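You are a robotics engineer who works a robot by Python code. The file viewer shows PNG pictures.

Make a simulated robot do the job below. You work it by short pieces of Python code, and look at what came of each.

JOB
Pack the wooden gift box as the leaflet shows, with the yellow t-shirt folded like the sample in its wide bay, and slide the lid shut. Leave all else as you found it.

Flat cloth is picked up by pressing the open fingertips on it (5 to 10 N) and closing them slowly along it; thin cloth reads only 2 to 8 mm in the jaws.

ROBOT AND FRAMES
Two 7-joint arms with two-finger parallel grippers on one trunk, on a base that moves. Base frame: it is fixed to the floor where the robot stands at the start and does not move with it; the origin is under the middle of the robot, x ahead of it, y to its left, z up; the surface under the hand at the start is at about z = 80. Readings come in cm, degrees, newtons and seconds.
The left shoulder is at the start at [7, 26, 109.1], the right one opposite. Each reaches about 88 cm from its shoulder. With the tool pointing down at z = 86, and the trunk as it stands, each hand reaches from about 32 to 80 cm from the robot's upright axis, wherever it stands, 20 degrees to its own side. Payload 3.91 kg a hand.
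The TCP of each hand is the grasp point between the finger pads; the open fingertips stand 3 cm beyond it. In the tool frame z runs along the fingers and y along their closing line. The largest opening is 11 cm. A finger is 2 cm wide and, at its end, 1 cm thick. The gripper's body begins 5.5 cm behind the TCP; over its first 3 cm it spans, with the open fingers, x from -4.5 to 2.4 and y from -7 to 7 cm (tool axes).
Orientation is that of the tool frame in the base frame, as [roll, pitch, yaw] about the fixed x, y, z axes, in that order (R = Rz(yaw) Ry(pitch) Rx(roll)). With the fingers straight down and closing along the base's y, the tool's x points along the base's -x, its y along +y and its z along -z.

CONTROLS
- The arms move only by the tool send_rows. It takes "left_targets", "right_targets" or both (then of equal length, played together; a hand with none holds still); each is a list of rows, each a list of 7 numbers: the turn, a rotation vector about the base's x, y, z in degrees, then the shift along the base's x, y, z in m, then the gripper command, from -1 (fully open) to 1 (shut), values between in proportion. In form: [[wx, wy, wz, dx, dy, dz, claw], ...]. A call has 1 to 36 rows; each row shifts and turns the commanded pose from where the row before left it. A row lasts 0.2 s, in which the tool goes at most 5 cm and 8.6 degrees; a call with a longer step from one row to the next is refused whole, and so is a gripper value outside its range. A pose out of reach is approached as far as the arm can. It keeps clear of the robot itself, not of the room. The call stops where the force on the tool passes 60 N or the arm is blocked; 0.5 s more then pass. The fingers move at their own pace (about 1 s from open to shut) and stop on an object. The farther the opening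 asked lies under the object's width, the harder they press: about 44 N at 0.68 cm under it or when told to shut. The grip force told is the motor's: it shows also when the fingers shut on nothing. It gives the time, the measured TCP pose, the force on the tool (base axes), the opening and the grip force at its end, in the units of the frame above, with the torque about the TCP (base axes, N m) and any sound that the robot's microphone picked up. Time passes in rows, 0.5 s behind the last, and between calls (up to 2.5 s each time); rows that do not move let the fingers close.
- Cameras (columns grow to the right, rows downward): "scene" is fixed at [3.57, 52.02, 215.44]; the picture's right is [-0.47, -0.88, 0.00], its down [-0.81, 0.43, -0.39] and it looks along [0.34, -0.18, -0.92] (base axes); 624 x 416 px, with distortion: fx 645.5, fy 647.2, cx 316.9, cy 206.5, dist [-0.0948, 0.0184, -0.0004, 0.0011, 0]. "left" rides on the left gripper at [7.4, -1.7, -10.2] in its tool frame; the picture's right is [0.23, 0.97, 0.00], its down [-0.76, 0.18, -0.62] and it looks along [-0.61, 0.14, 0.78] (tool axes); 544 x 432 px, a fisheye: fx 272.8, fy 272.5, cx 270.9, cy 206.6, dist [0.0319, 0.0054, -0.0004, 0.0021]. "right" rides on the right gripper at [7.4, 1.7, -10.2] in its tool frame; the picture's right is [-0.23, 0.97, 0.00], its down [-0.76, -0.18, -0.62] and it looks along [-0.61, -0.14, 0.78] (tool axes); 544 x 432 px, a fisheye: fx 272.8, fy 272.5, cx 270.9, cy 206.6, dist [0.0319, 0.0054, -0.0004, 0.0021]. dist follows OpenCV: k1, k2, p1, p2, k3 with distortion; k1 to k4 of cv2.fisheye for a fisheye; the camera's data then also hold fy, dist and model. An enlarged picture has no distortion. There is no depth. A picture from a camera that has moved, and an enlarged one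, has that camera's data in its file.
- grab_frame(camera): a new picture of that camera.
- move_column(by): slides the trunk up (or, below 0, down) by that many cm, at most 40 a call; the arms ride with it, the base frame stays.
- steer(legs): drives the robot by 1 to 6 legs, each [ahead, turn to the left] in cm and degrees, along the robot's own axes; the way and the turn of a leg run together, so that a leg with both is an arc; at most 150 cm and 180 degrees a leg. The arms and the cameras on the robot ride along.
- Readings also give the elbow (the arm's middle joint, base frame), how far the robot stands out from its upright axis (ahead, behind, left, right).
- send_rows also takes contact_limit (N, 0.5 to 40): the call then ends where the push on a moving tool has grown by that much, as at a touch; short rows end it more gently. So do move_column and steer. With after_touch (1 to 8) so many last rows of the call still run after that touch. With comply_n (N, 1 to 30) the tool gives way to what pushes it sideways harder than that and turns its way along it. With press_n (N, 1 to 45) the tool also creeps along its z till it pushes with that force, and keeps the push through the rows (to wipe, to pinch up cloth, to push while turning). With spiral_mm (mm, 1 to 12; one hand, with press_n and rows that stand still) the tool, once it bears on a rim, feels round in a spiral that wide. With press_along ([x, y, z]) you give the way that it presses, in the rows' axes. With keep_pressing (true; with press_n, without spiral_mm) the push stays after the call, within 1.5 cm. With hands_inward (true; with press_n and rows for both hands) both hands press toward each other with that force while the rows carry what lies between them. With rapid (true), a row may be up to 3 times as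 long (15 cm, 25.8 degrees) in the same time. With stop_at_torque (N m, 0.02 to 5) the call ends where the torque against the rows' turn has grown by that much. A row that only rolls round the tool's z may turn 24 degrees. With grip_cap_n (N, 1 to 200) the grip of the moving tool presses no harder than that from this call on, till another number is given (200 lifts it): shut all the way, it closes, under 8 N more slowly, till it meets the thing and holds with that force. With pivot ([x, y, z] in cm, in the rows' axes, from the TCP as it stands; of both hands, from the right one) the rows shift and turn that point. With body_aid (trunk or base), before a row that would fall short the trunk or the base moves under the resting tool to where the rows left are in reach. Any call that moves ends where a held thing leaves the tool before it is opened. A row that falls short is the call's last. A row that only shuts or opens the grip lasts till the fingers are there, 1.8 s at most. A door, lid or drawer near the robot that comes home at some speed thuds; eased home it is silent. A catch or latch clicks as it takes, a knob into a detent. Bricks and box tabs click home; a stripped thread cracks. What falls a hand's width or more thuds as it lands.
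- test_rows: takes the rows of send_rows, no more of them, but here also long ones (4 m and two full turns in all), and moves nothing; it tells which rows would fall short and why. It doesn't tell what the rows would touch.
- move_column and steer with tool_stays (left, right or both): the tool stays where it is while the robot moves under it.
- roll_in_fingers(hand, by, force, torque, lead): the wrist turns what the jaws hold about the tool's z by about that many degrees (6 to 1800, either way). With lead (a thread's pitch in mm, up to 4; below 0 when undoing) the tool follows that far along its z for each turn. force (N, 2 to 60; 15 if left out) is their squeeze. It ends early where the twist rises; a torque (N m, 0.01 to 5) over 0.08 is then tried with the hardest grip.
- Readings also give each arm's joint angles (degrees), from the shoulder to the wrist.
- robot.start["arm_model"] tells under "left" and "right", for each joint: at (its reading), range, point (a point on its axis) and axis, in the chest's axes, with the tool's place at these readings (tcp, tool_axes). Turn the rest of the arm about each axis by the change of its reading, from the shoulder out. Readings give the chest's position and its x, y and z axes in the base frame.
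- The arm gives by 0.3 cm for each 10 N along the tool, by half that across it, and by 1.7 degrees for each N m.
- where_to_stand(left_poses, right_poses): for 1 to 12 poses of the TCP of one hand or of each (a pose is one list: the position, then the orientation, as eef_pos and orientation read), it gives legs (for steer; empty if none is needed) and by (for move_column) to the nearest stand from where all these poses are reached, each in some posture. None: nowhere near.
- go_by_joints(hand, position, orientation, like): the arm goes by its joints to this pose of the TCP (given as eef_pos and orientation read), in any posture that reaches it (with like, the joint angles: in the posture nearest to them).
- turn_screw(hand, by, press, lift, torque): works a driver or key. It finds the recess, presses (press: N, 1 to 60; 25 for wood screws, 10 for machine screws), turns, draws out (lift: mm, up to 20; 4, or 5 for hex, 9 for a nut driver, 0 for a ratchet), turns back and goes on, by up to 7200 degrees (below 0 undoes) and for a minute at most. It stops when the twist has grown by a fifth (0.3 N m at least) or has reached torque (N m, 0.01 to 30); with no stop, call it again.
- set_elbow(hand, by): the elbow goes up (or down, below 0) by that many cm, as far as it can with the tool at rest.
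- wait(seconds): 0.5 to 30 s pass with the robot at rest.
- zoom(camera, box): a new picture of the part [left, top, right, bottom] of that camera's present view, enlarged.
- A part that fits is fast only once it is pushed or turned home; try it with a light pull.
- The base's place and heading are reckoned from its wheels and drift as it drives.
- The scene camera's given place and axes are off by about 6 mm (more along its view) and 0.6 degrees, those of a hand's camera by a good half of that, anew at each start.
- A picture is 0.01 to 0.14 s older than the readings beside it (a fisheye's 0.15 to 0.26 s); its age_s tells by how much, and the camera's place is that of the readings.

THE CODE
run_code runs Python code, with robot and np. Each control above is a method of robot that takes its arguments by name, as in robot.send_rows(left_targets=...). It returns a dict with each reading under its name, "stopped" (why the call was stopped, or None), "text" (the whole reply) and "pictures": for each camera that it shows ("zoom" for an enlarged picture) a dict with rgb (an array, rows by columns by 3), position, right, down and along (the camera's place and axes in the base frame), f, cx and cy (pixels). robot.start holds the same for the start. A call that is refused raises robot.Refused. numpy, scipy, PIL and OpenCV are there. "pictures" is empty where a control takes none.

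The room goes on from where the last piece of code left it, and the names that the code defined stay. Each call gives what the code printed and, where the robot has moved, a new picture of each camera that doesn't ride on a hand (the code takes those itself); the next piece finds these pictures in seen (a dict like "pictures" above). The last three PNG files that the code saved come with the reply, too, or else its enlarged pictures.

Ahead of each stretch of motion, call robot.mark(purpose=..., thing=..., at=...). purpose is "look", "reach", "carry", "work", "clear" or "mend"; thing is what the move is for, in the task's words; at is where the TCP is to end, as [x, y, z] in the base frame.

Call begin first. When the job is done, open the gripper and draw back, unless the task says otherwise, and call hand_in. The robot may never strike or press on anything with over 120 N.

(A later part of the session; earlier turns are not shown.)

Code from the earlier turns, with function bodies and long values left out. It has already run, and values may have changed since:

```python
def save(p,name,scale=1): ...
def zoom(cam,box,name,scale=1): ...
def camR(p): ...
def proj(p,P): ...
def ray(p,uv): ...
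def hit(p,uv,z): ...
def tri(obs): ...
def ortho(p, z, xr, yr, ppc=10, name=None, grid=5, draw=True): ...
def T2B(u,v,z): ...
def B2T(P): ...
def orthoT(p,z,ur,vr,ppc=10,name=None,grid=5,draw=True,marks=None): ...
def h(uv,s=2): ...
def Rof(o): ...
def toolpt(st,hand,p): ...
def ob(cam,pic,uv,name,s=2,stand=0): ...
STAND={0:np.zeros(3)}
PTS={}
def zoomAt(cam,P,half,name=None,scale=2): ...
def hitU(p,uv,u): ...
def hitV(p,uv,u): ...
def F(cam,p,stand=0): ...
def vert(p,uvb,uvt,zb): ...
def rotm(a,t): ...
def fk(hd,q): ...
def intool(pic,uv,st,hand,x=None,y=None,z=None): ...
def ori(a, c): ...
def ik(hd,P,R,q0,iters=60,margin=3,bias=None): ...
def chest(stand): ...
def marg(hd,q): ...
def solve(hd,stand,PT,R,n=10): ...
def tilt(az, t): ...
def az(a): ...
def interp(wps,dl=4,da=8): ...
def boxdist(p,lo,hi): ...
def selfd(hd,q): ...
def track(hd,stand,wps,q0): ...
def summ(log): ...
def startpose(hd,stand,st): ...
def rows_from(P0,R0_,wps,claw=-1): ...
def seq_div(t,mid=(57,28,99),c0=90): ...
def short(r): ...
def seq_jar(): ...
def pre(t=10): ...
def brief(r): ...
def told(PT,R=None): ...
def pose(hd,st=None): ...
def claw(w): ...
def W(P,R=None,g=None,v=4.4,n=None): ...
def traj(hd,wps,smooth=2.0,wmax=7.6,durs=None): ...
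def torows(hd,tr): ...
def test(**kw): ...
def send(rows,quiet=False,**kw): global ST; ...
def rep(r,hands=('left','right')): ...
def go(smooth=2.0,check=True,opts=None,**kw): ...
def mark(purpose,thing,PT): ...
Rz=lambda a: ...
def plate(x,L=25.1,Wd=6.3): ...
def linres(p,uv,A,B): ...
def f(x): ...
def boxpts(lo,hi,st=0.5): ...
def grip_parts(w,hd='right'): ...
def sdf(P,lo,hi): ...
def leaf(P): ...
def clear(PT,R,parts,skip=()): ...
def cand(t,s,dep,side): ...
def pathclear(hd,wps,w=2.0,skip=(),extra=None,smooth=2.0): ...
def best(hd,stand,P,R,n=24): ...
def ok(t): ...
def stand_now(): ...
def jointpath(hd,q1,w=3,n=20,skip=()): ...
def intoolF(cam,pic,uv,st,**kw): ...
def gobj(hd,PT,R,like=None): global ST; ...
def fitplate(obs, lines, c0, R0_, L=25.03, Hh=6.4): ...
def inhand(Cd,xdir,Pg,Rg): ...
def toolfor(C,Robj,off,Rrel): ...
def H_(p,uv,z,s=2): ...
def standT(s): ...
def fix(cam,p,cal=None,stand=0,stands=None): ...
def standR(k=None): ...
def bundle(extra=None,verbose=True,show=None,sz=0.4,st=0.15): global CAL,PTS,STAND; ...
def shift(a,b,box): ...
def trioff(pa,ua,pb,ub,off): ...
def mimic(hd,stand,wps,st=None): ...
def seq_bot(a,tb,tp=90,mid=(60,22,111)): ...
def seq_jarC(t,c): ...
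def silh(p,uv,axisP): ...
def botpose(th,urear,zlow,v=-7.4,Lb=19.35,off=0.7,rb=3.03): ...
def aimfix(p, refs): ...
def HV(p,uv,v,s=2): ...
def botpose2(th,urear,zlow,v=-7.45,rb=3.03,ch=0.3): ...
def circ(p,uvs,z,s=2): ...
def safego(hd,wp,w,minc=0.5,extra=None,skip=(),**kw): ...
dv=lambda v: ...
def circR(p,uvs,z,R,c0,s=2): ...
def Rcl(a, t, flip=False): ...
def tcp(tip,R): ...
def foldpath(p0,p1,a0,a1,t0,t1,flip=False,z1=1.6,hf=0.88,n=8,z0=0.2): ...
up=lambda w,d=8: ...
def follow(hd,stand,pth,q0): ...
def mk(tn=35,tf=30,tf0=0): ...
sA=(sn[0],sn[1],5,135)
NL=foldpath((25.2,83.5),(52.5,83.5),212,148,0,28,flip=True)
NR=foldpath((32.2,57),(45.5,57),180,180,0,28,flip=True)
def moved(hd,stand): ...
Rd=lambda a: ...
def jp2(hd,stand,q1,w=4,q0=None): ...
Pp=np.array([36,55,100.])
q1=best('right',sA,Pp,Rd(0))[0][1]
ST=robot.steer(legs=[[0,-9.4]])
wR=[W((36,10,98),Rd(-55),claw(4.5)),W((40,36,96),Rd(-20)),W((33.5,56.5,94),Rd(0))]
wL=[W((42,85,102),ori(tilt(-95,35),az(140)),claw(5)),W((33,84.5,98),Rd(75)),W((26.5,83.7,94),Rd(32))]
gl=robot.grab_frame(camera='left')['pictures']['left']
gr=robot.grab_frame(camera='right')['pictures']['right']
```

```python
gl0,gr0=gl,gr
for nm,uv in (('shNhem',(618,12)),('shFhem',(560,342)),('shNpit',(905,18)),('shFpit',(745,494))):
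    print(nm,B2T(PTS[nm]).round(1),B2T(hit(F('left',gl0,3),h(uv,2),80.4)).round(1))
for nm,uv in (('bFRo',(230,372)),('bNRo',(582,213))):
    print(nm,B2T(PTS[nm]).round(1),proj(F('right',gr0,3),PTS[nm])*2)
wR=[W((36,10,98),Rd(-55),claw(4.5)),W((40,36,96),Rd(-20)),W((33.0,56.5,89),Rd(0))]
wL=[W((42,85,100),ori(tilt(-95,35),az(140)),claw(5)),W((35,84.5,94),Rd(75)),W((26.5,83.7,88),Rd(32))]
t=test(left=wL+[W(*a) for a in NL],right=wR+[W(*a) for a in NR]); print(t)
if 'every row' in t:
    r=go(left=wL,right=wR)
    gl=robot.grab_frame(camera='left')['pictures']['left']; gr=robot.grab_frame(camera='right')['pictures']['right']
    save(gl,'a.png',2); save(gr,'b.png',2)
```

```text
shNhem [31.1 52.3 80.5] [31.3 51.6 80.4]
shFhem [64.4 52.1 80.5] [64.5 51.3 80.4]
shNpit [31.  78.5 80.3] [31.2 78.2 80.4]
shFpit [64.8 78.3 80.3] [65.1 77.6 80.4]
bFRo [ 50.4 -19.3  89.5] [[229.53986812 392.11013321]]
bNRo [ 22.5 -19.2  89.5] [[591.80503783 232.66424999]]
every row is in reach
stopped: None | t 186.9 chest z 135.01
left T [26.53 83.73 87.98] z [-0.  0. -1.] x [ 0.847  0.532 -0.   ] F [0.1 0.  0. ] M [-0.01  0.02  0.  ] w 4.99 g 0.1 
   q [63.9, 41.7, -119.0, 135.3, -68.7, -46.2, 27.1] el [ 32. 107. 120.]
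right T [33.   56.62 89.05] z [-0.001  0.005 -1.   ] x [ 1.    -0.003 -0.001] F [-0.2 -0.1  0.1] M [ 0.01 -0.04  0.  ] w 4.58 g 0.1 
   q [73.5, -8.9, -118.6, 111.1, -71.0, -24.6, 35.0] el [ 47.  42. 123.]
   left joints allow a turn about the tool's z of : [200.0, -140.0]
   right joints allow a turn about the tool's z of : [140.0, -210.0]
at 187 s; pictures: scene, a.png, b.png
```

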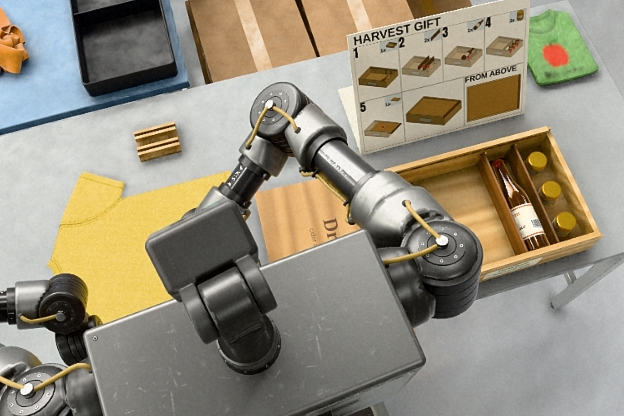

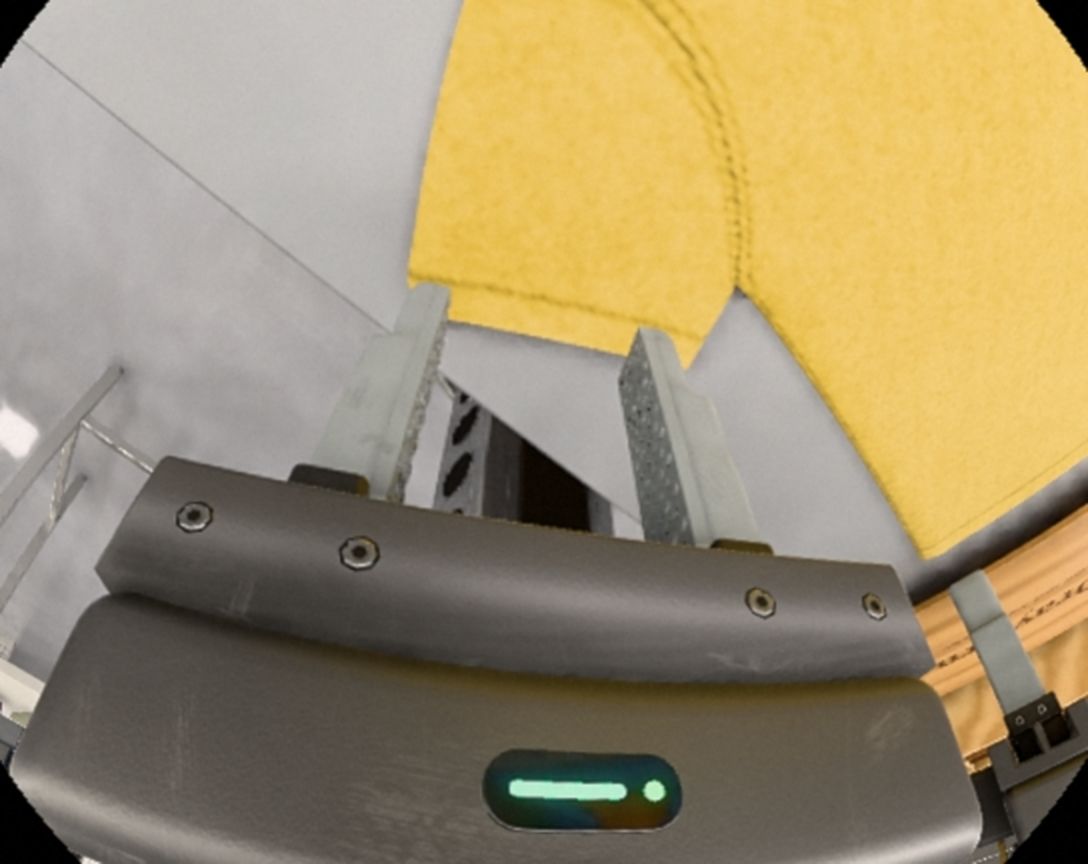

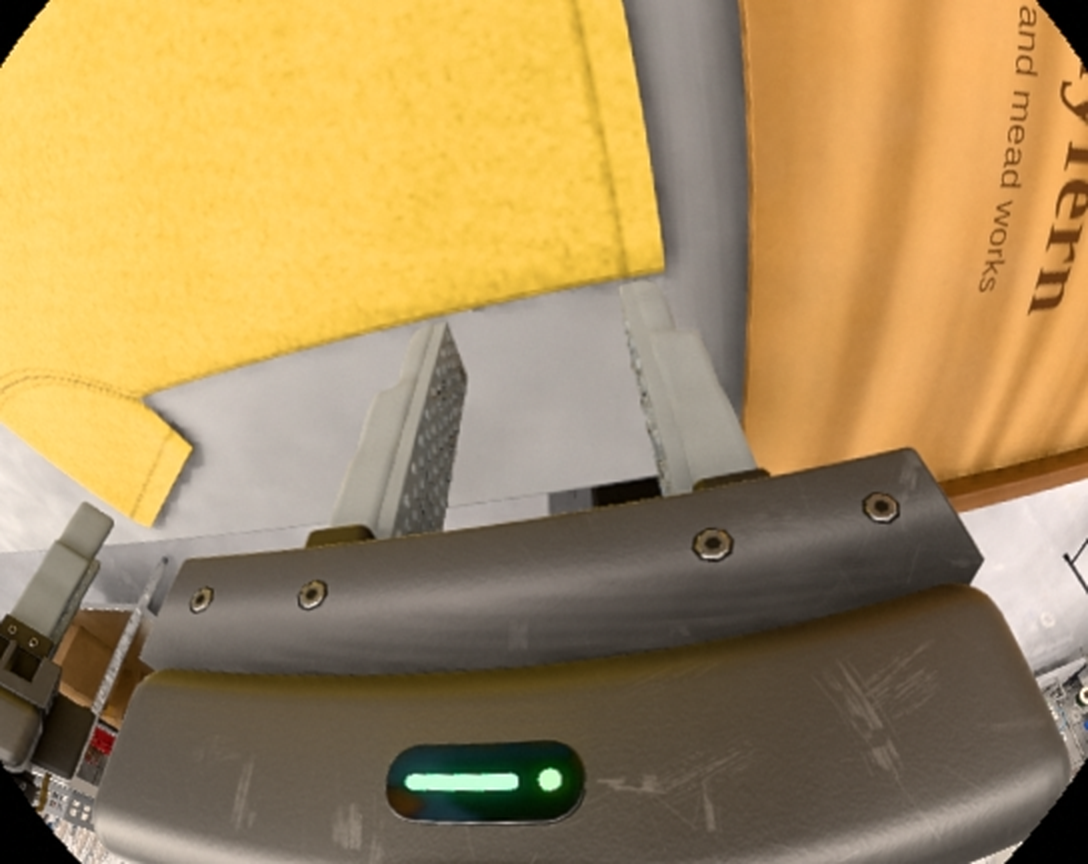

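```python
for nm,uv in (('shNhem',(618,12)),('shFhem',(560,342)),('shNpit',(905,18)),('shFpit',(745,494))): ob('left',gl0,uv,nm,2,3)
for nm,uv in (('shNhem',(928,560)),('shNpit',(739,287)),('shNs1',(686,371))): ob('left',gl,uv,nm,2,3)
for nm,uv in (('shNhem',(664,272)),('shNpit',(143,398)),('shNs1',(192,448)),('shNs2',(150,527))): ob('right',gr,uv,nm,2,3)
for k in ('shNs1','shNs2','shFs1','shFs2'): print(k,B2T(PTS[k]).round(1))
```

```text
shNs1 [27.6 77.  80.6]
shNs2 [21.9 86.  80.5]
shFs1 [68.3 76.7 80.6]
shFs2 [73.9 85.7 80.5]
at 187 s; pictures: none, as the robot has not moved
```

```python
for nm,uv in (('bFRo',(232,374)),('bNRo',(580,215))): pass
bundle(show=['shNhem','shFhem','shNpit','shFpit','shNs1','shNs2'])
rep(ST)
gL=F('left',gl,3); gR=F('right',gr,3)
print(B2T(hit(gR,h((664,272),2),80.5)),B2T(hit(gL,h((686,371),2),80.5)),B2T(hit(gL,h((409,272),2),80.5)))
```

```text
cost 157.9 tip [0.96 2.31] {'scene': [-0.29, 0.51, 1.06, 0.3, -0.22, -0.23], 'left': [0.44, 0.5, 0.05, 0.17, 0.06, -0.21], 'right': [0.13, -0.1, -0.0, 0.04, 0.12, -0.16]} {1: [0.93, -1.09, -0.14, -0.01, -0.32, -0.04], 2: [1.25, -1.25, -0.17, 0.15, -0.12, 0.12], 3: [1.48, -1.45, 0.39, -0.2, -0.02, -0.19]}
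shNhem [31.33 52.34 80.58] [0.26, 0.04, 0.06, 0.11]
shFhem [64.44 52.04 80.48] [0.04, 0.04, 0.03]
shNpit [30.98 78.49 80.45] [0.07, 0.02, 0.01, 0.04, 0.15, 0.14]
shFpit [64.76 78.26 80.46] [0.05, 0.07, 0.13, 0.06, 0.09]
shNs1 [27.54 76.94 80.78] [0.01, 0.05, 0.29, 0.11]
shNs2 [21.9  85.98 80.6 ] [0.04, 0.02, 0.07]
stopped: None | t 186.9 chest z 135.01
left T [26.1  83.81 87.76] z [ 0.004  0.003 -1.   ] x [0.842 0.54  0.005] F [0.1 0.  0. ] M [-0.01  0.02  0.  ] w 4.99 g 0.1 
   q [63.9, 41.7, -119.0, 135.3, -68.7, -46.2, 27.1] el [ 32. 107. 120.]
right T [32.82 56.76 88.79] z [ 0.003  0.007 -1.   ] x [1.    0.007 0.003] F [-0.2 -0.1  0.1] M [ 0.01 -0.04  0.  ] w 4.58 g 0.1 
   q [73.5, -8.9, -118.6, 111.1, -71.0, -24.6, 35.0] el [ 47.  42. 123.]
   left joints allow a turn about the tool's z of : [200.0, -140.0]
   right joints allow a turn about the tool's z of : [140.0, -210.0]
[31.35551221 52.42385207 80.5       ] [27.17056427 76.73259867 80.5       ] [22.63846288 87.07492816 80.5       ]
at 187 s; pictures: none, as the robot has not moved
```

```python
RL0=Rd(32.2); RR0=Rd(0)
mark('reach','yellow t-shirt, near hem corner and sleeve',(32.5,55.8,83.1))
r=go(left=[W((25.2,83.4,83.7),RL0,claw(5),v=2.5)],right=[W((32.5,55.8,83.7),RR0,claw(4.2),v=2.5)])
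z=[0,0,0,0,0,0]
r=send({'left':[z+[claw(5)]]*4,'right':[z+[claw(4.2)]]*4},press_n=7)
gl=robot.grab_frame(camera='left')['pictures']['left']; gr=robot.grab_frame(camera='right')['pictures']['right']
save(gl,'a.png',2); save(gr,'b.png',2)
```

```text
stopped: None | t 188.1 chest z 135.01
left T [25.21 83.45 83.67] z [ 0.002  0.002 -1.   ] x [0.845 0.534 0.003] F [0.1 0.1 0.1] M [-0.02  0.02  0.01] w 4.99 g 0.0 
   q [56.7, 42.6, -117.3, 128.3, -61.6, -49.4, 15.7] el [ 30. 107. 118.]
right T [32.53 55.7  83.72] z [ 0.002 -0.001 -1.   ] x [1.    0.005 0.002] F [-0.5  0.   0.1] M [ 0.   -0.08  0.01] w 4.29 g 0.0 
   q [67.6, -7.2, -122.6, 104.6, -66.7, -28.5, 27.4] el [ 46.  40. 119.]
   left joints allow a turn about the tool's z of : [190.0, -150.0]
   right joints allow a turn about the tool's z of : [150.0, -210.0]
stopped: None | t 189.4 chest z 135.03
left T [25.13 83.44 83.02] z [ 0.003  0.    -1.   ] x [0.845 0.534 0.003] F [ 0.2 -0.2  2. ] M [ 0.02  0.01 -0.01] w 4.99 g 0.0 
   q [55.5, 43.0, -116.9, 127.0, -60.0, -49.6, 13.3] el [ 30. 108. 117.]
right T [32.52 55.78 83.02] z [ 0.003 -0.001 -1.   ] x [1.    0.005 0.003] F [ 0.4 -0.3  5. ] M [-0.06 -0.11  0.  ] w 4.29 g 0.1 
   q [66.8, -7.3, -123.0, 103.2, -66.0, -28.9, 26.1] el [ 46.  40. 119.]
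   left_mean force : [0.22, -0.03, 0.74]
   right_mean force : [-0.39, 0.01, 1.3]
   left joints allow a turn about the tool's z of : [180.0, -160.0]
   right joints allow a turn about the tool's z of : [150.0, -210.0]
at 189 s; pictures: scene, a.png, b.png
```

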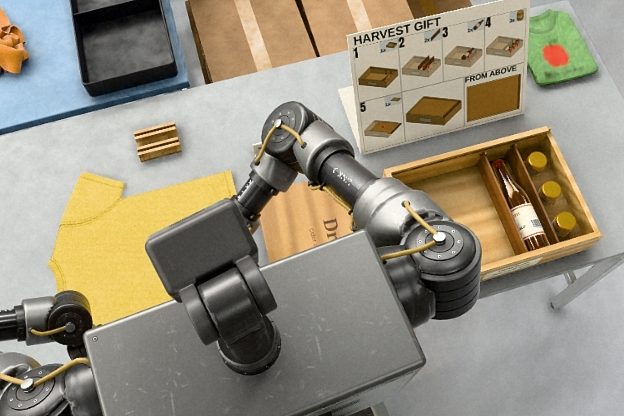

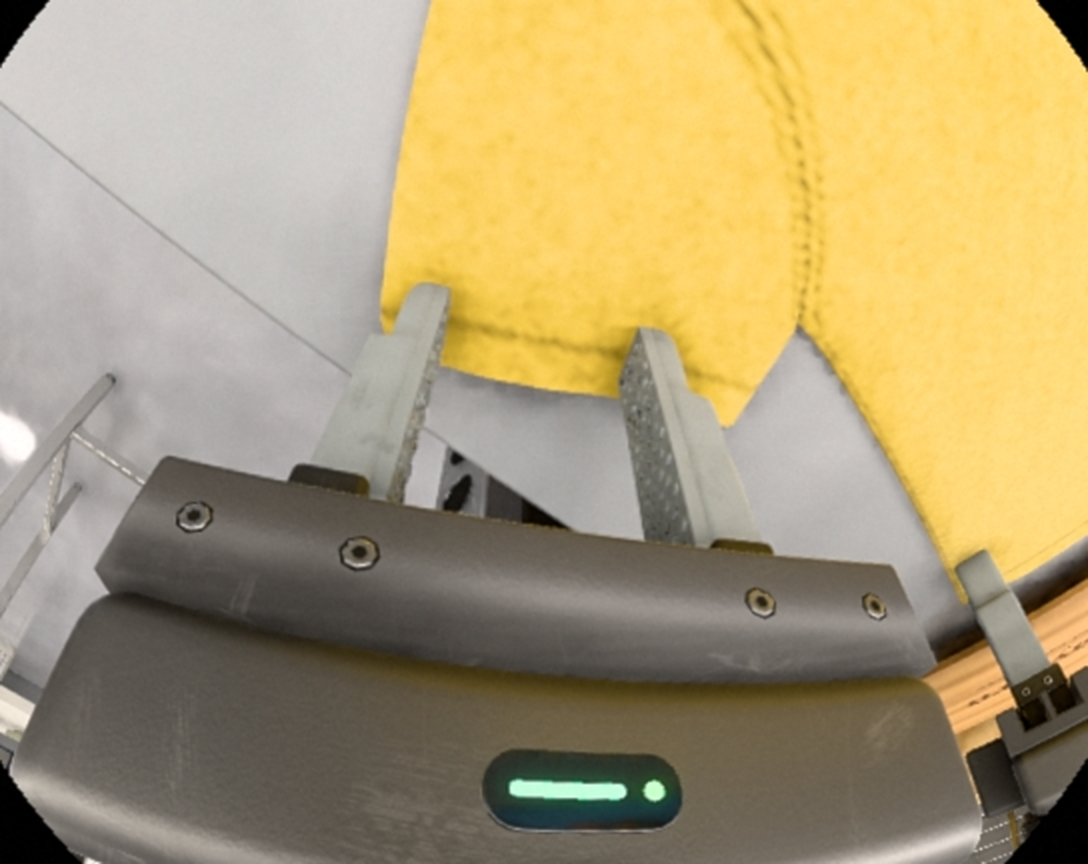

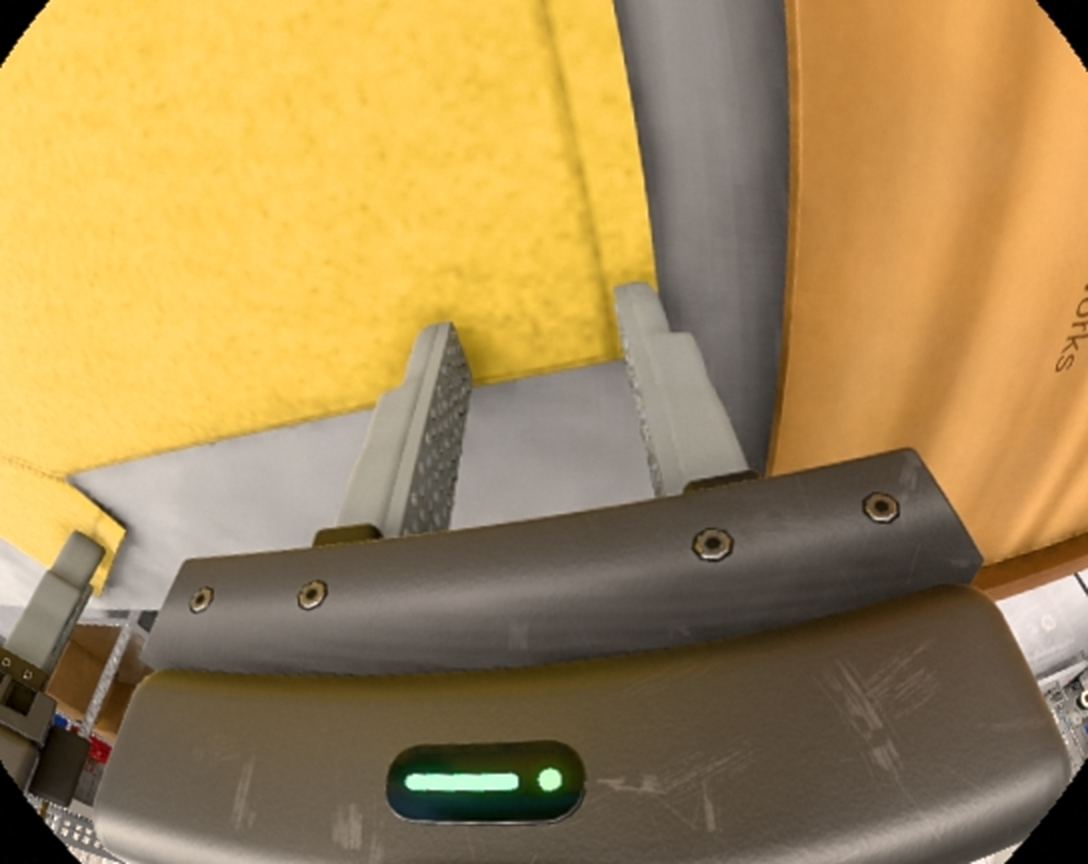

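```python
mark('work','yellow t-shirt, pinch',(32.5,57.5,83))
def pinchrows(w0,n=7,shift=(0,0,0),pre=3):
    ws=np.linspace(w0,1.3,n+1)[1:]; s=np.array(shift,float)/(n+1)
    return [z+[claw(w0)]]*pre+[[0,0,0]+dv(s)+[claw(w)] for w in ws]+[[0,0,0]+dv(s)+[1.0]]+[z+[1.0]]*2
r=send({'left':pinchrows(5),'right':pinchrows(4.2,shift=(0,1.7,0))},press_n=7)
gl=robot.grab_frame(camera='left')['pictures']['left']; gr=robot.grab_frame(camera='right')['pictures']['right']
save(gl,'a.png',2); save(gr,'b.png',2)
```

```text
stopped: None | t 192.1 chest z 135.02
left T [25.14 83.4  83.  ] z [ 0.004 -0.001 -1.   ] x [0.844 0.536 0.003] F [0.5 0.2 6.7] M [-0.    0.02  0.02] w 0.38 g 43.7 
   q [55.4, 43.1, -116.8, 126.9, -59.8, -49.6, 13.1] el [ 30. 108. 117.]
right T [32.49 57.44 83.02] z [ 0.002 -0.008 -1.   ] x [1.    0.005 0.002] F [-0.4 -1.1  6.7] M [-0.05 -0.11 -0.01] w 0.45 g 12.7 
   q [66.5, -9.6, -122.2, 100.2, -66.7, -27.3, 25.9] el [ 45.  42. 119.]
   left_mean force : [0.52, -0.06, 6.89]
   right_mean force : [-0.81, -1.07, 6.76]
   left joints allow a turn about the tool's z of : [180.0, -160.0]
   right joints allow a turn about the tool's z of : [150.0, -210.0]
at 192 s; pictures: scene, a.png, b.png
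```

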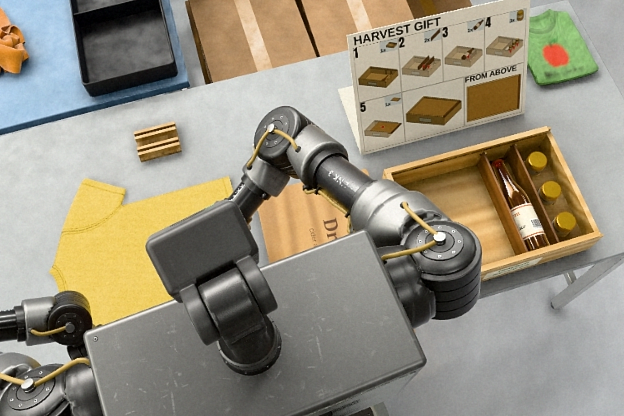

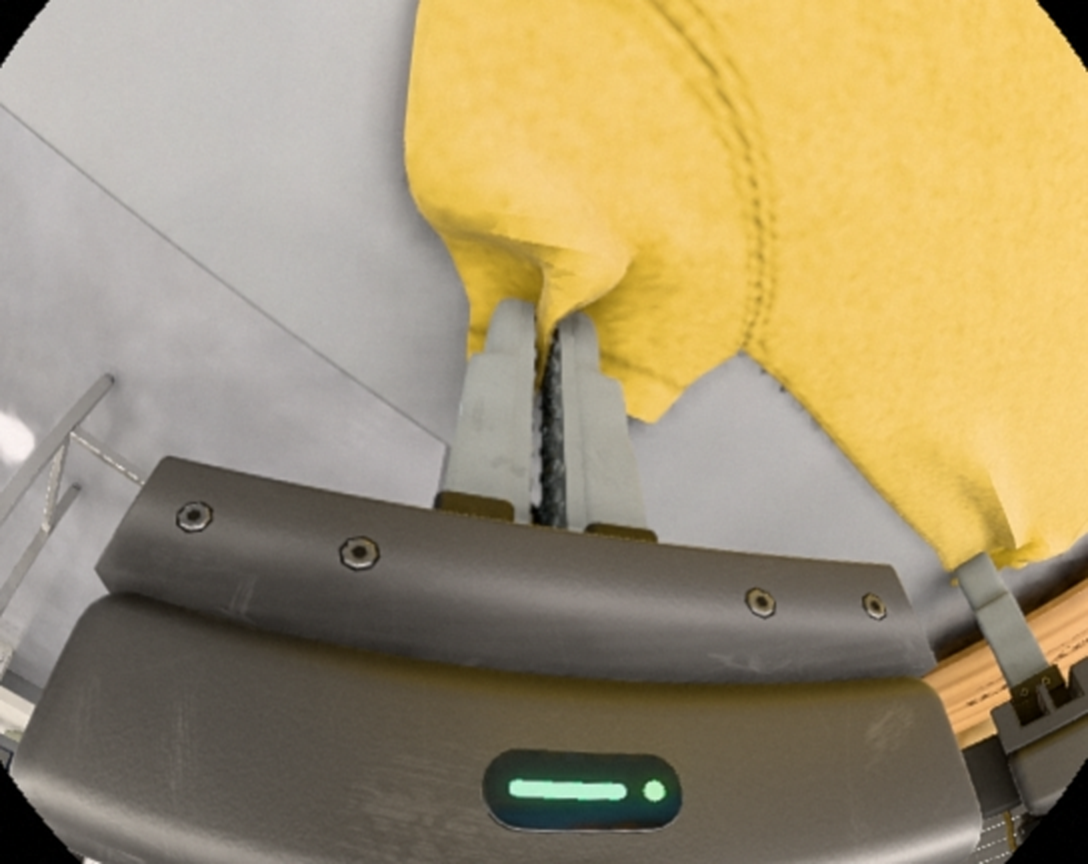

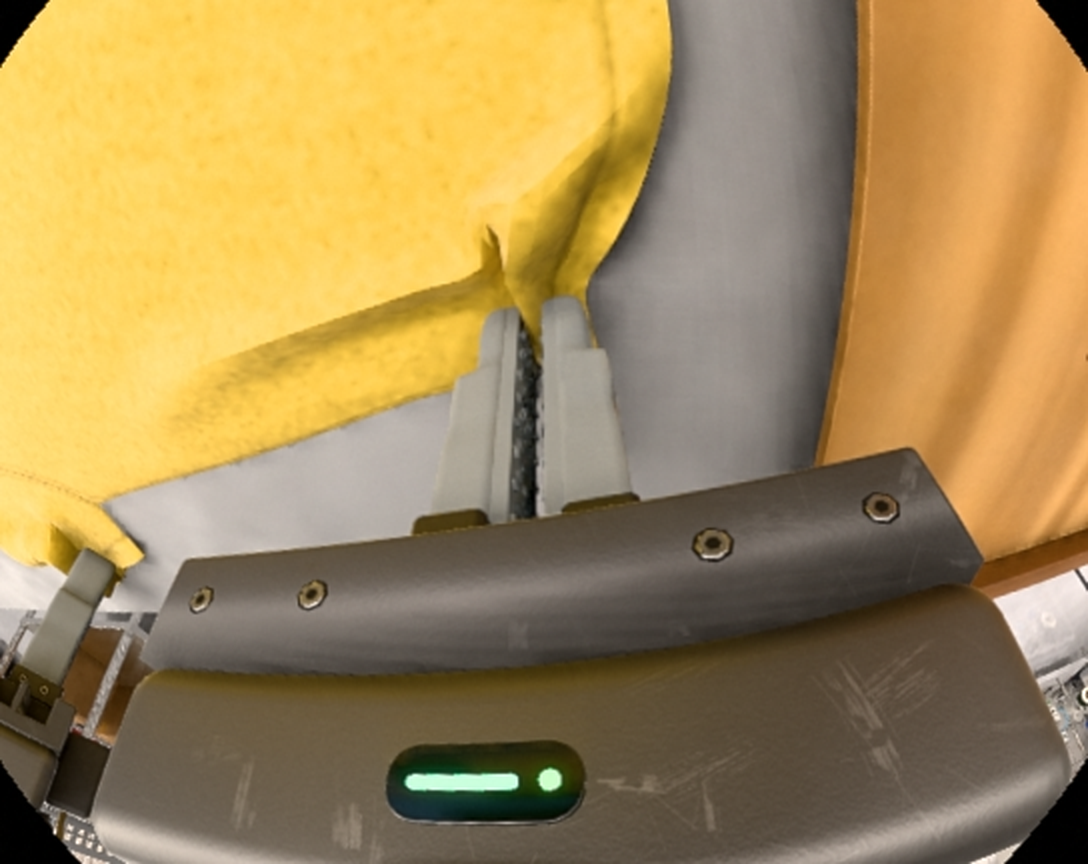

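```python
sc=F('scene',seen['scene'])
orthoT(sc,80.5,(15,80),(45,105),12,'a.png')
orthoT(F('left',gl,3),80.5,(15,60),(45,105),12,'b.png')
orthoT(F('right',gr,3),80.5,(15,60),(45,105),12,'c.png')
```

```text
at 192 s; pictures: a.png, b.png, c.png
```

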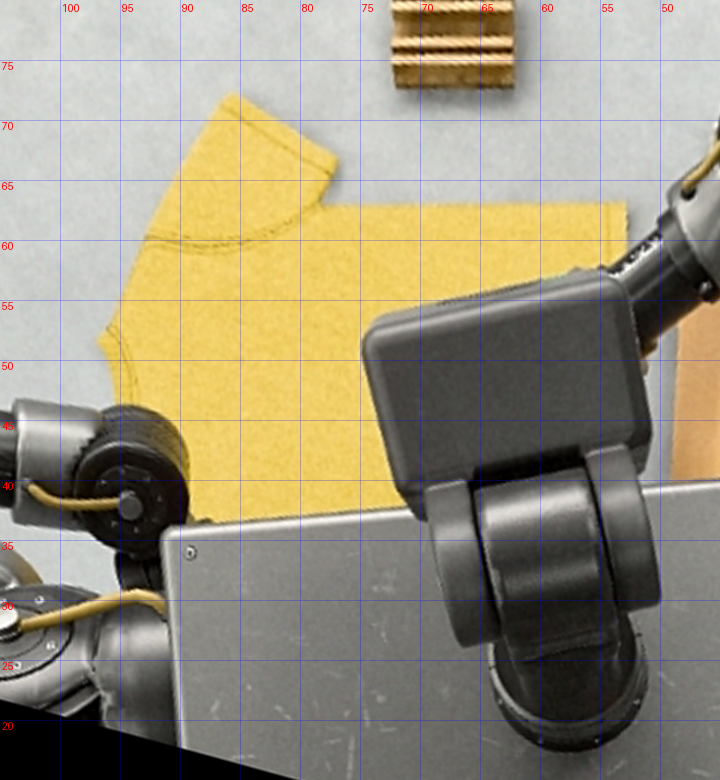

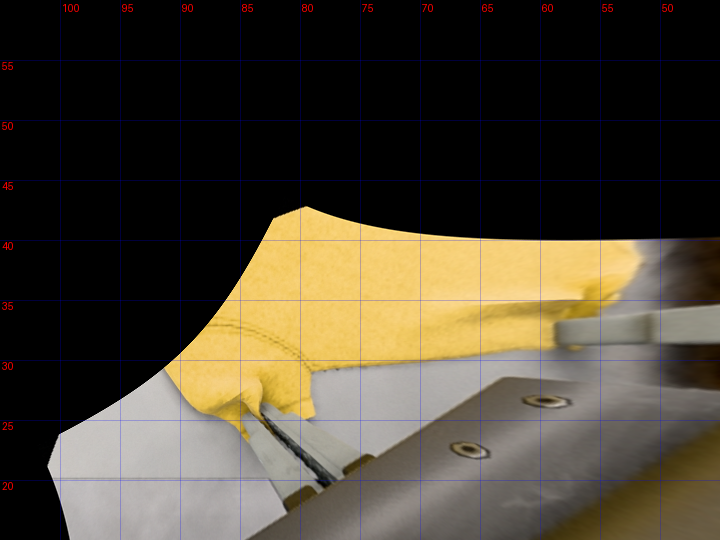

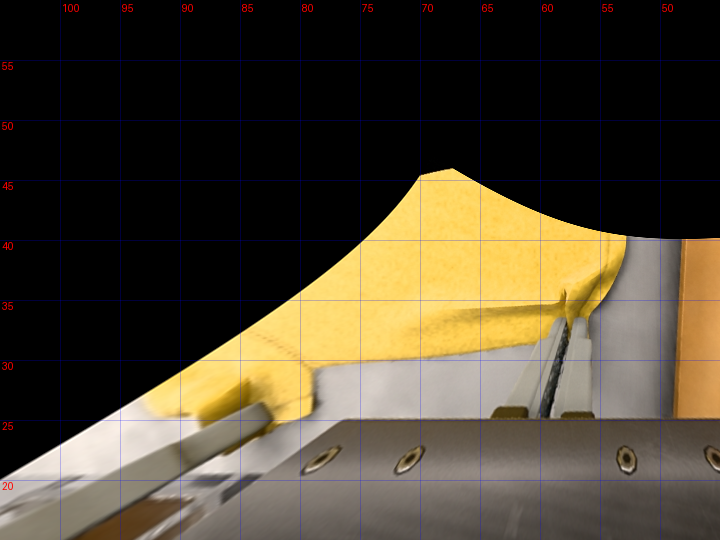

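```python
NL=foldpath((25.15,83.4),(50.2,83.4),212,148,0,26,flip=True,z0=0.35,z1=2.5,hf=0.92)
NR=foldpath((32.5,57.4),(43.0,57.0),180,180,0,26,flip=True,z0=0.35,z1=2.5,hf=1.0)
for a,b in zip(NL,NR): print(a[0].round(1),b[0].round(1))
mark('work','yellow t-shirt, fold near side',NL[-1][0])
print(test(left=[W(*a) for a in NL[1:]],right=[W(*a) for a in NR[1:]]))
r=go(left=[W(*a,v=2.2) for a in NL[1:6]],right=[W(*a,v=2.2) for a in NR[1:6]],smooth=1.5)
def look(sc=2):
    global gl,gr
    gl=robot.grab_frame(camera='left')['pictures']['left']; gr=robot.grab_frame(camera='right')['pictures']['right']
    save(gl,'a.png',sc); save(gr,'b.png',sc)
look()
```

```text
[25.1 83.4 83. ] [32.5 57.4 83. ]
[26.8 83.5 87.1] [33.3 57.4 84.8]
[30.  83.5 90.1] [34.7 57.3 86.1]
[33.5 83.5 92.9] [36.3 57.3 87.4]
[38.2 83.4 94.5] [38.3 57.2 88.2]
[42.9 83.3 93.4] [40.4 57.1 87.9]
[46.5 83.2 91.1] [41.9 57.1 87.1]
[49.6 83.  88.5] [43.3 57.  86.2]
[51.1 82.8 84.9] [44.1 57.  84.9]
every row is in reach
stopped: None | t 195.1 chest z 135.11
left T [43.03 83.34 93.16] z [-0.277  0.045 -0.96 ] x [ 0.95  -0.139 -0.281] F [ 0.2  0.1 -0.4] M [-0.05  0.02  0.1 ] w 0.38 g 44.1 
   q [83.0, 30.9, -114.5, 104.1, -72.8, 1.4, -31.3] el [ 40. 102. 130.]
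right T [40.36 57.21 87.67] z [-0.279  0.01  -0.96 ] x [ 0.96   0.002 -0.279] F [-0.6 -0.2  0.2] M [ 0.03 -0.09 -0.01] w 0.45 g 13.2 
   q [73.7, -1.0, -113.8, 89.6, -64.2, 0.1, 5.8] el [ 48.  37. 123.]
   left joints allow a turn about the tool's z of : [150.0, -200.0]
   right joints allow a turn about the tool's z of : [170.0, -190.0]
at 195 s; pictures: scene, a.png, b.png
```

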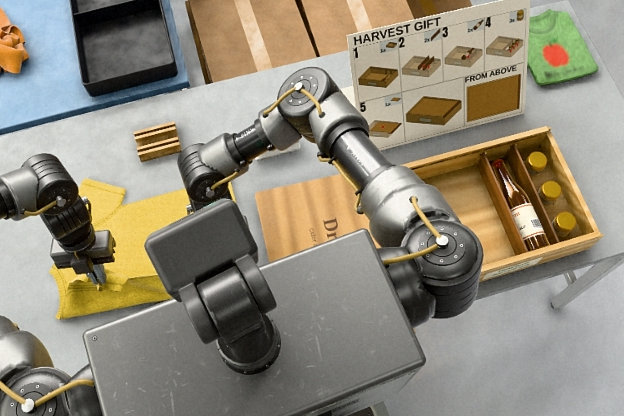

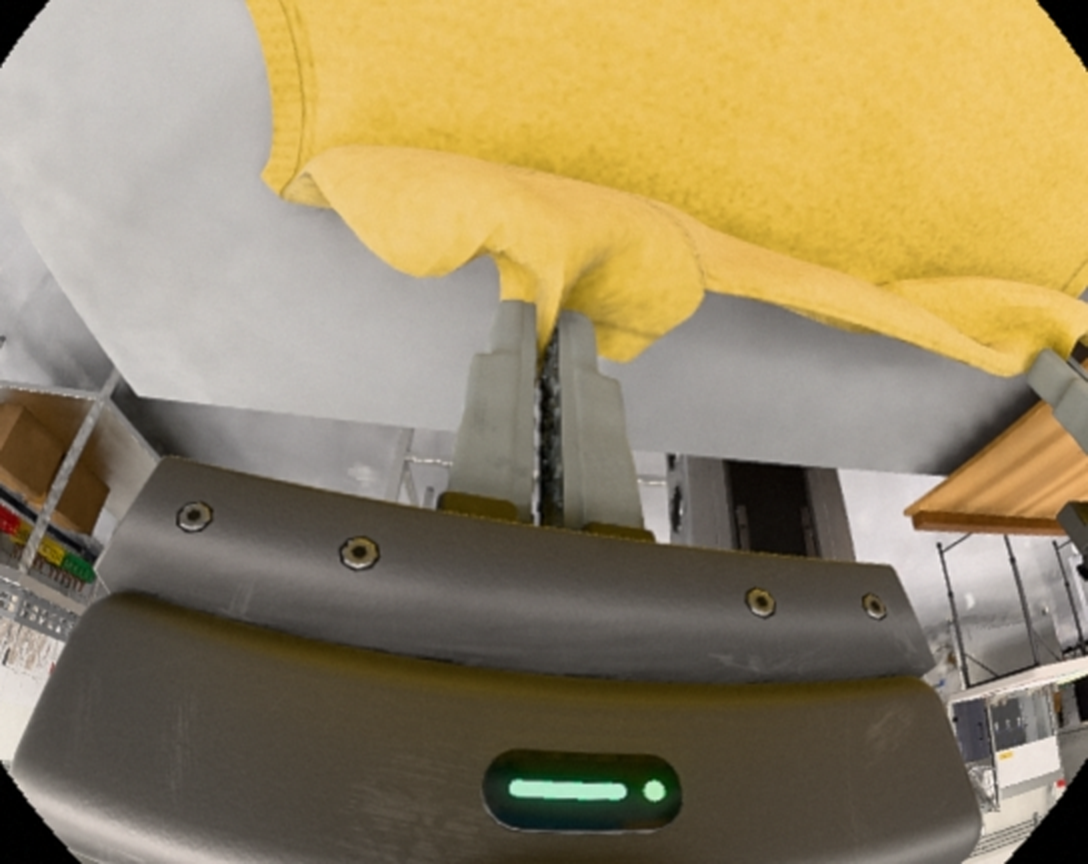

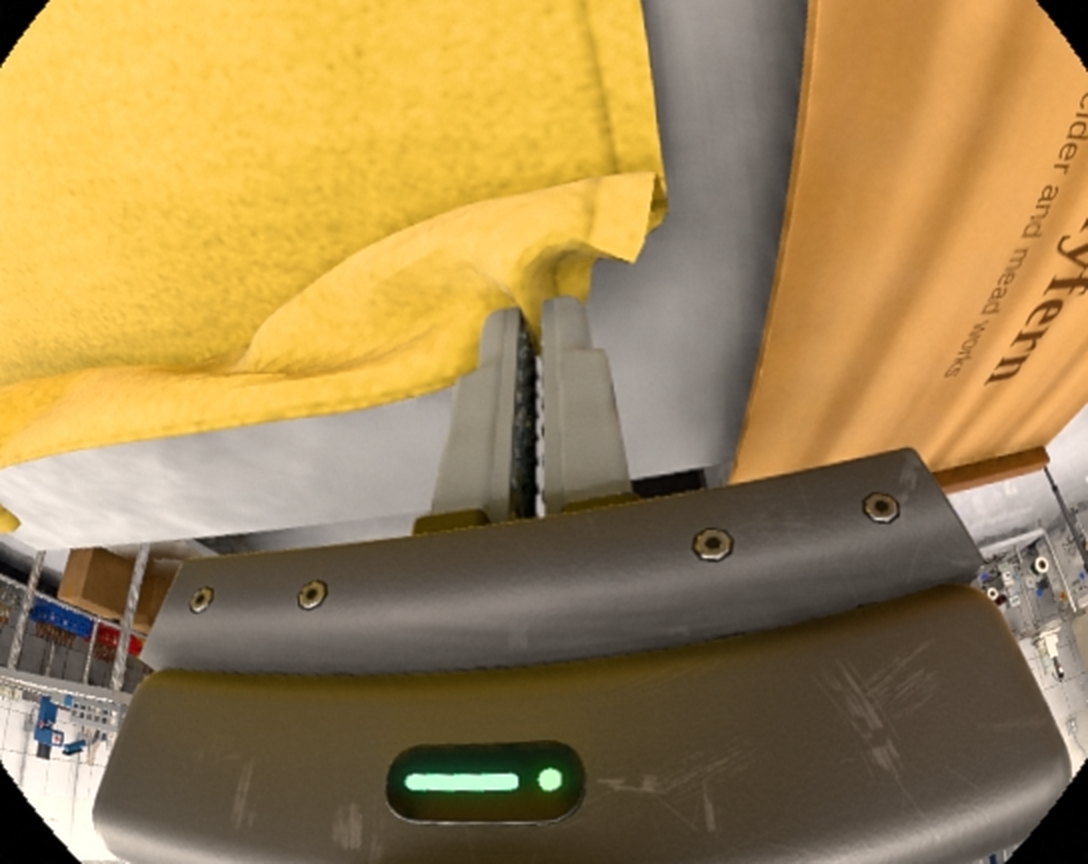

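```python
p=zoom('scene',[30,160,270,330],'a.png',2)
pl=zoom('left',[364,60,544,260],'b.png',1.5)
pr=zoom('right',[0,140,140,300],'c.png',1.5)
```

```text
at 197 s; pictures: a.png, b.png, c.png
```

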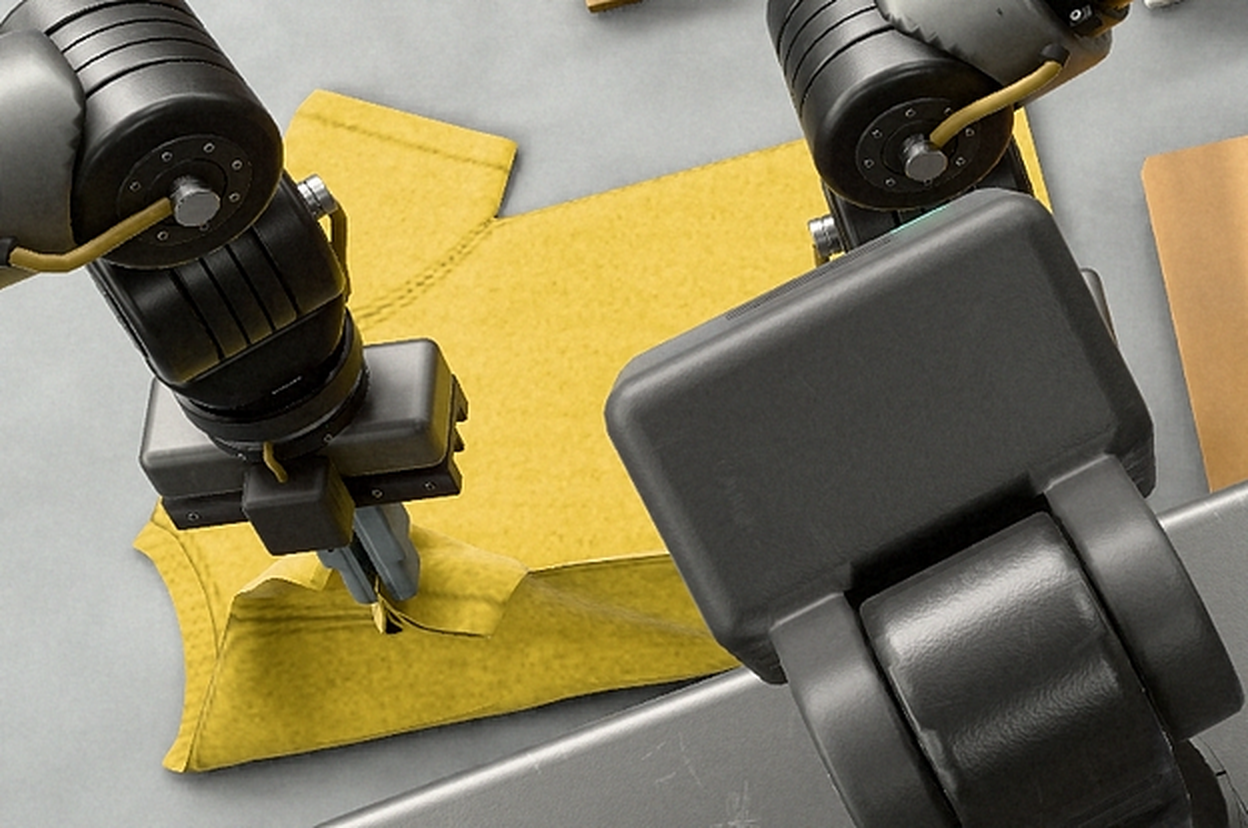

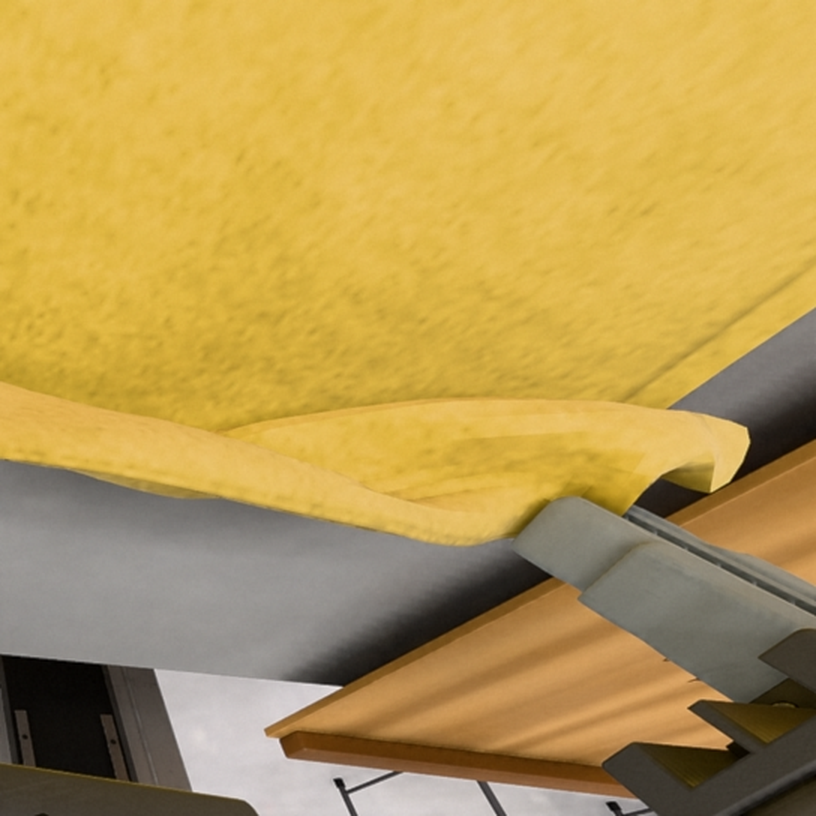

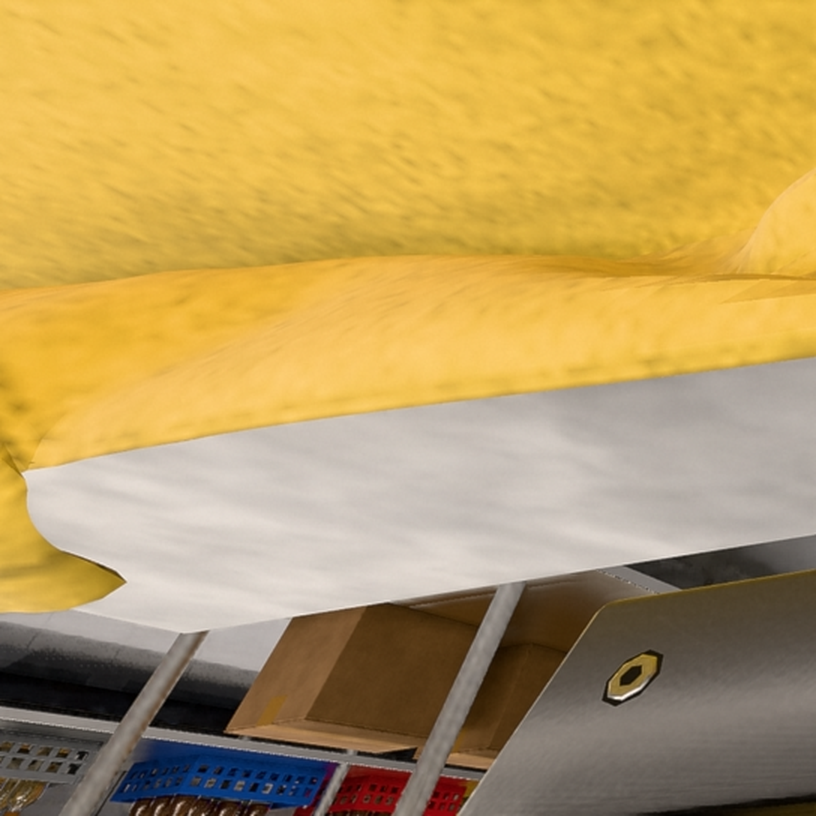

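```python
pz=F('scene',p)
for nm,uv,zz in (('far tip',(318,91),80.5),('far s1',(517,141),80.5),('far pit',(499,218),80.5),('far edge',(805,141),80.5),('collar far',(135,545),80.5),('collar near',(165,768),80.8),('fold a',(200,768),80.6),('fold b',(450,722),80.6),('fold c',(620,682),80.6),('fold d',(735,667),80.8)):
    print(nm,B2T(hit(pz,h(uv,2),zz)).round(1))
orthoT(pz,80.5,(25,80),(45,105),14,'a.png')
orthoT(F('right',gr,3),80.5,(25,60),(45,80),20,'b.png')
```

```text
far tip [72.1 85.5 80.5]
far s1 [66.7 76.7 80.5]
far pit [62.9 78.2 80.5]
far edge [62.8 63.3 80.5]
collar far [51.5 96.9 80.5]
collar near [40.6 96.8 80.8]
fold a [40.2 95.4 80.6]
fold b [39.1 84.4 80.6]
fold c [38.8 76.8 80.6]
fold d [38.  71.7 80.8]
at 197 s; pictures: a.png, b.png
```

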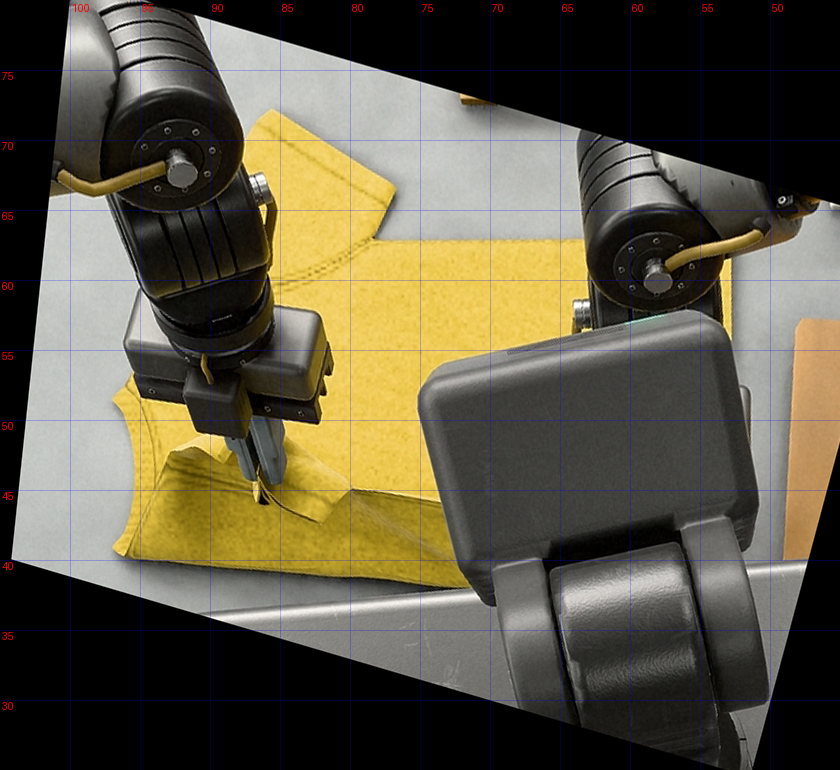

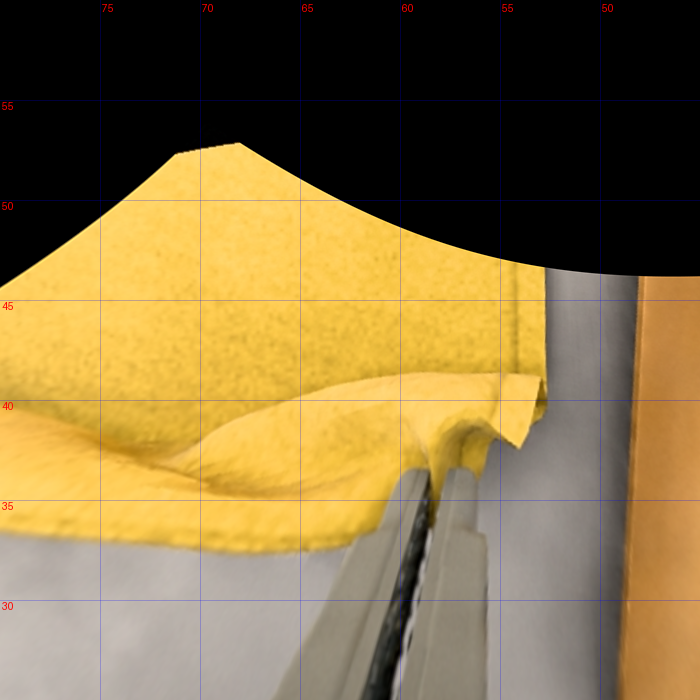

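```python
qL=ST['left_joint angles']; qR=ST['right_joint angles']; s_=stand_now(); print(s_)
for t in (40,50,60,70):
    RL=Rcl(158,t,True); RR=Rcl(180,t,True)
    PL=tcp((49.5,83.4,85.5),RL); PR=tcp((42.5,57,84.5),RR)
    print(t,'clear',clear(PL,RL,grip_parts(0.4,'left'))[0],clear(PR,RR,grip_parts(0.4,'right'))[0])
    for cz in (135,128,120):
        s=s_[:3]+(cz,)
        a=follow('left',s,[(PL,RL)]*2,qL); b=follow('right',s,[(PR,RR)]*2,qR)
        print('  ',cz,round(a[0],1),a[2][-1],round(b[0],1),b[2][-1])
    print('  ',test(left=[W(PL,RL)],right=[W(PR,RR)])[:300])
```

```text
(np.float64(4.961121404945653), np.float64(54.3479748145904), np.float64(5.585786216195574), 135.11)
40 clear (4.68, 'fing', 'table') (3.68, 'fing', 'table')
   135 -0.9 [  75.   -4. -144.   40.  -81.   41.  -77.] 13.1 [  72.  -10. -125.   53.  -67.   42.  -19.]
   128 3.0 [  86.   -1. -144.   55.  -81.   44.  -72.] 17.8 [  81.   -5. -120.   70.  -65.   41.  -10.]
   120 3.0 [  97.    1. -144.   69.  -80.   49.  -67.] 19.4 [  91.   -1. -117.   82.  -63.   44.   -1.]
   left hand would fall short: row 1 (row 1: joint 3 at its end (1 is at the shoulder); short by 0.6 cm and 2.0 degrees; another posture of the arm reaches the last pose; with body_aid the robot looks for a place from which the rows are in reach)
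50 clear (4.57, 'fing', 'table') (3.33, 'cam', 'lid')
   135 -4.2 [  76.   -3. -144.   44.  -81.   41.  -75.] -0.4 [  69.  -19. -144.   36.  -64.   69.  -26.]
   128 -3.4 [  86.   -1. -144.   58.  -81.   45.  -70.] 11.8 [  80.  -11. -133.   58.  -62.   61.  -16.]
   120 -3.1 [  97.    0. -144.   70.  -81.   49.  -66.] 17.4 [  90.   -6. -125.   72.  -63.   60.   -8.]
   left hand would fall short: row 1 (row 1: joint 3, 5 at its end (1 is at the shoulder); short by 2.6 cm and 9.0 degrees; another posture of the arm reaches the last pose; with body_aid the robot looks for a place from which the rows are in reach)
60 clear (2.34, 'cam', 'table') (1.34, 'cam', 'table')
   135 -7.4 [  76.   -3. -144.   47.  -81.   41.  -73.] -3.3 [  66.  -20. -144.   30.  -74.   73.  -36.]
   128 -6.6 [  85.   -1. -144.   60.  -81.   45.  -69.] -1.6 [  81.  -12. -144.   57.  -37.   77.    1.]
   120 -6.3 [  96.    0. -144.   71.  -81.   50.  -65.] 8.7 [  89.  -11. -138.   64.  -51.   78.   -7.]
   left hand would fall short: row 1 (row 1: joint 3, 5 at its end (1 is at the shoulder); short by 4.1 cm and 17.0 degrees; the last pose is in reach with the trunk moved by -5.0 cm; with body_aid the robot looks for a place from which the rows are in reach)
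right hand would fall short: row 1 (row 1: 
70 clear (-0.23, 'cam', 'table') (-1.23, 'cam', 'table')
   135 -10.6 [  76.   -3. -144.   49.  -81.   42.  -72.] -6.0 [  67.  -16. -144.   35.  -59.   86.  -22.]
   128 -9.8 [  85.   -1. -144.   62.  -81.   46.  -67.] -4.0 [  76.  -14. -144.   48.  -46.   90.   -7.]
   120 -9.4 [  96.    0. -144.   73.  -81.   51.  -64.] -1.1 [  86.  -12. -144.   58.  -42.   92.   -3.]
   left hand would fall short: row 1 (row 1: joint 3, 5 at its end (1 is at the shoulder); short by 5.2 cm and 26.0 degrees; the last pose is in reach with the trunk moved by -10.0 cm; with body_aid the robot looks for a place from which the rows are in reach)
right hand would fall short: row 1 (row 1:
at 197 s; pictures: scene
```

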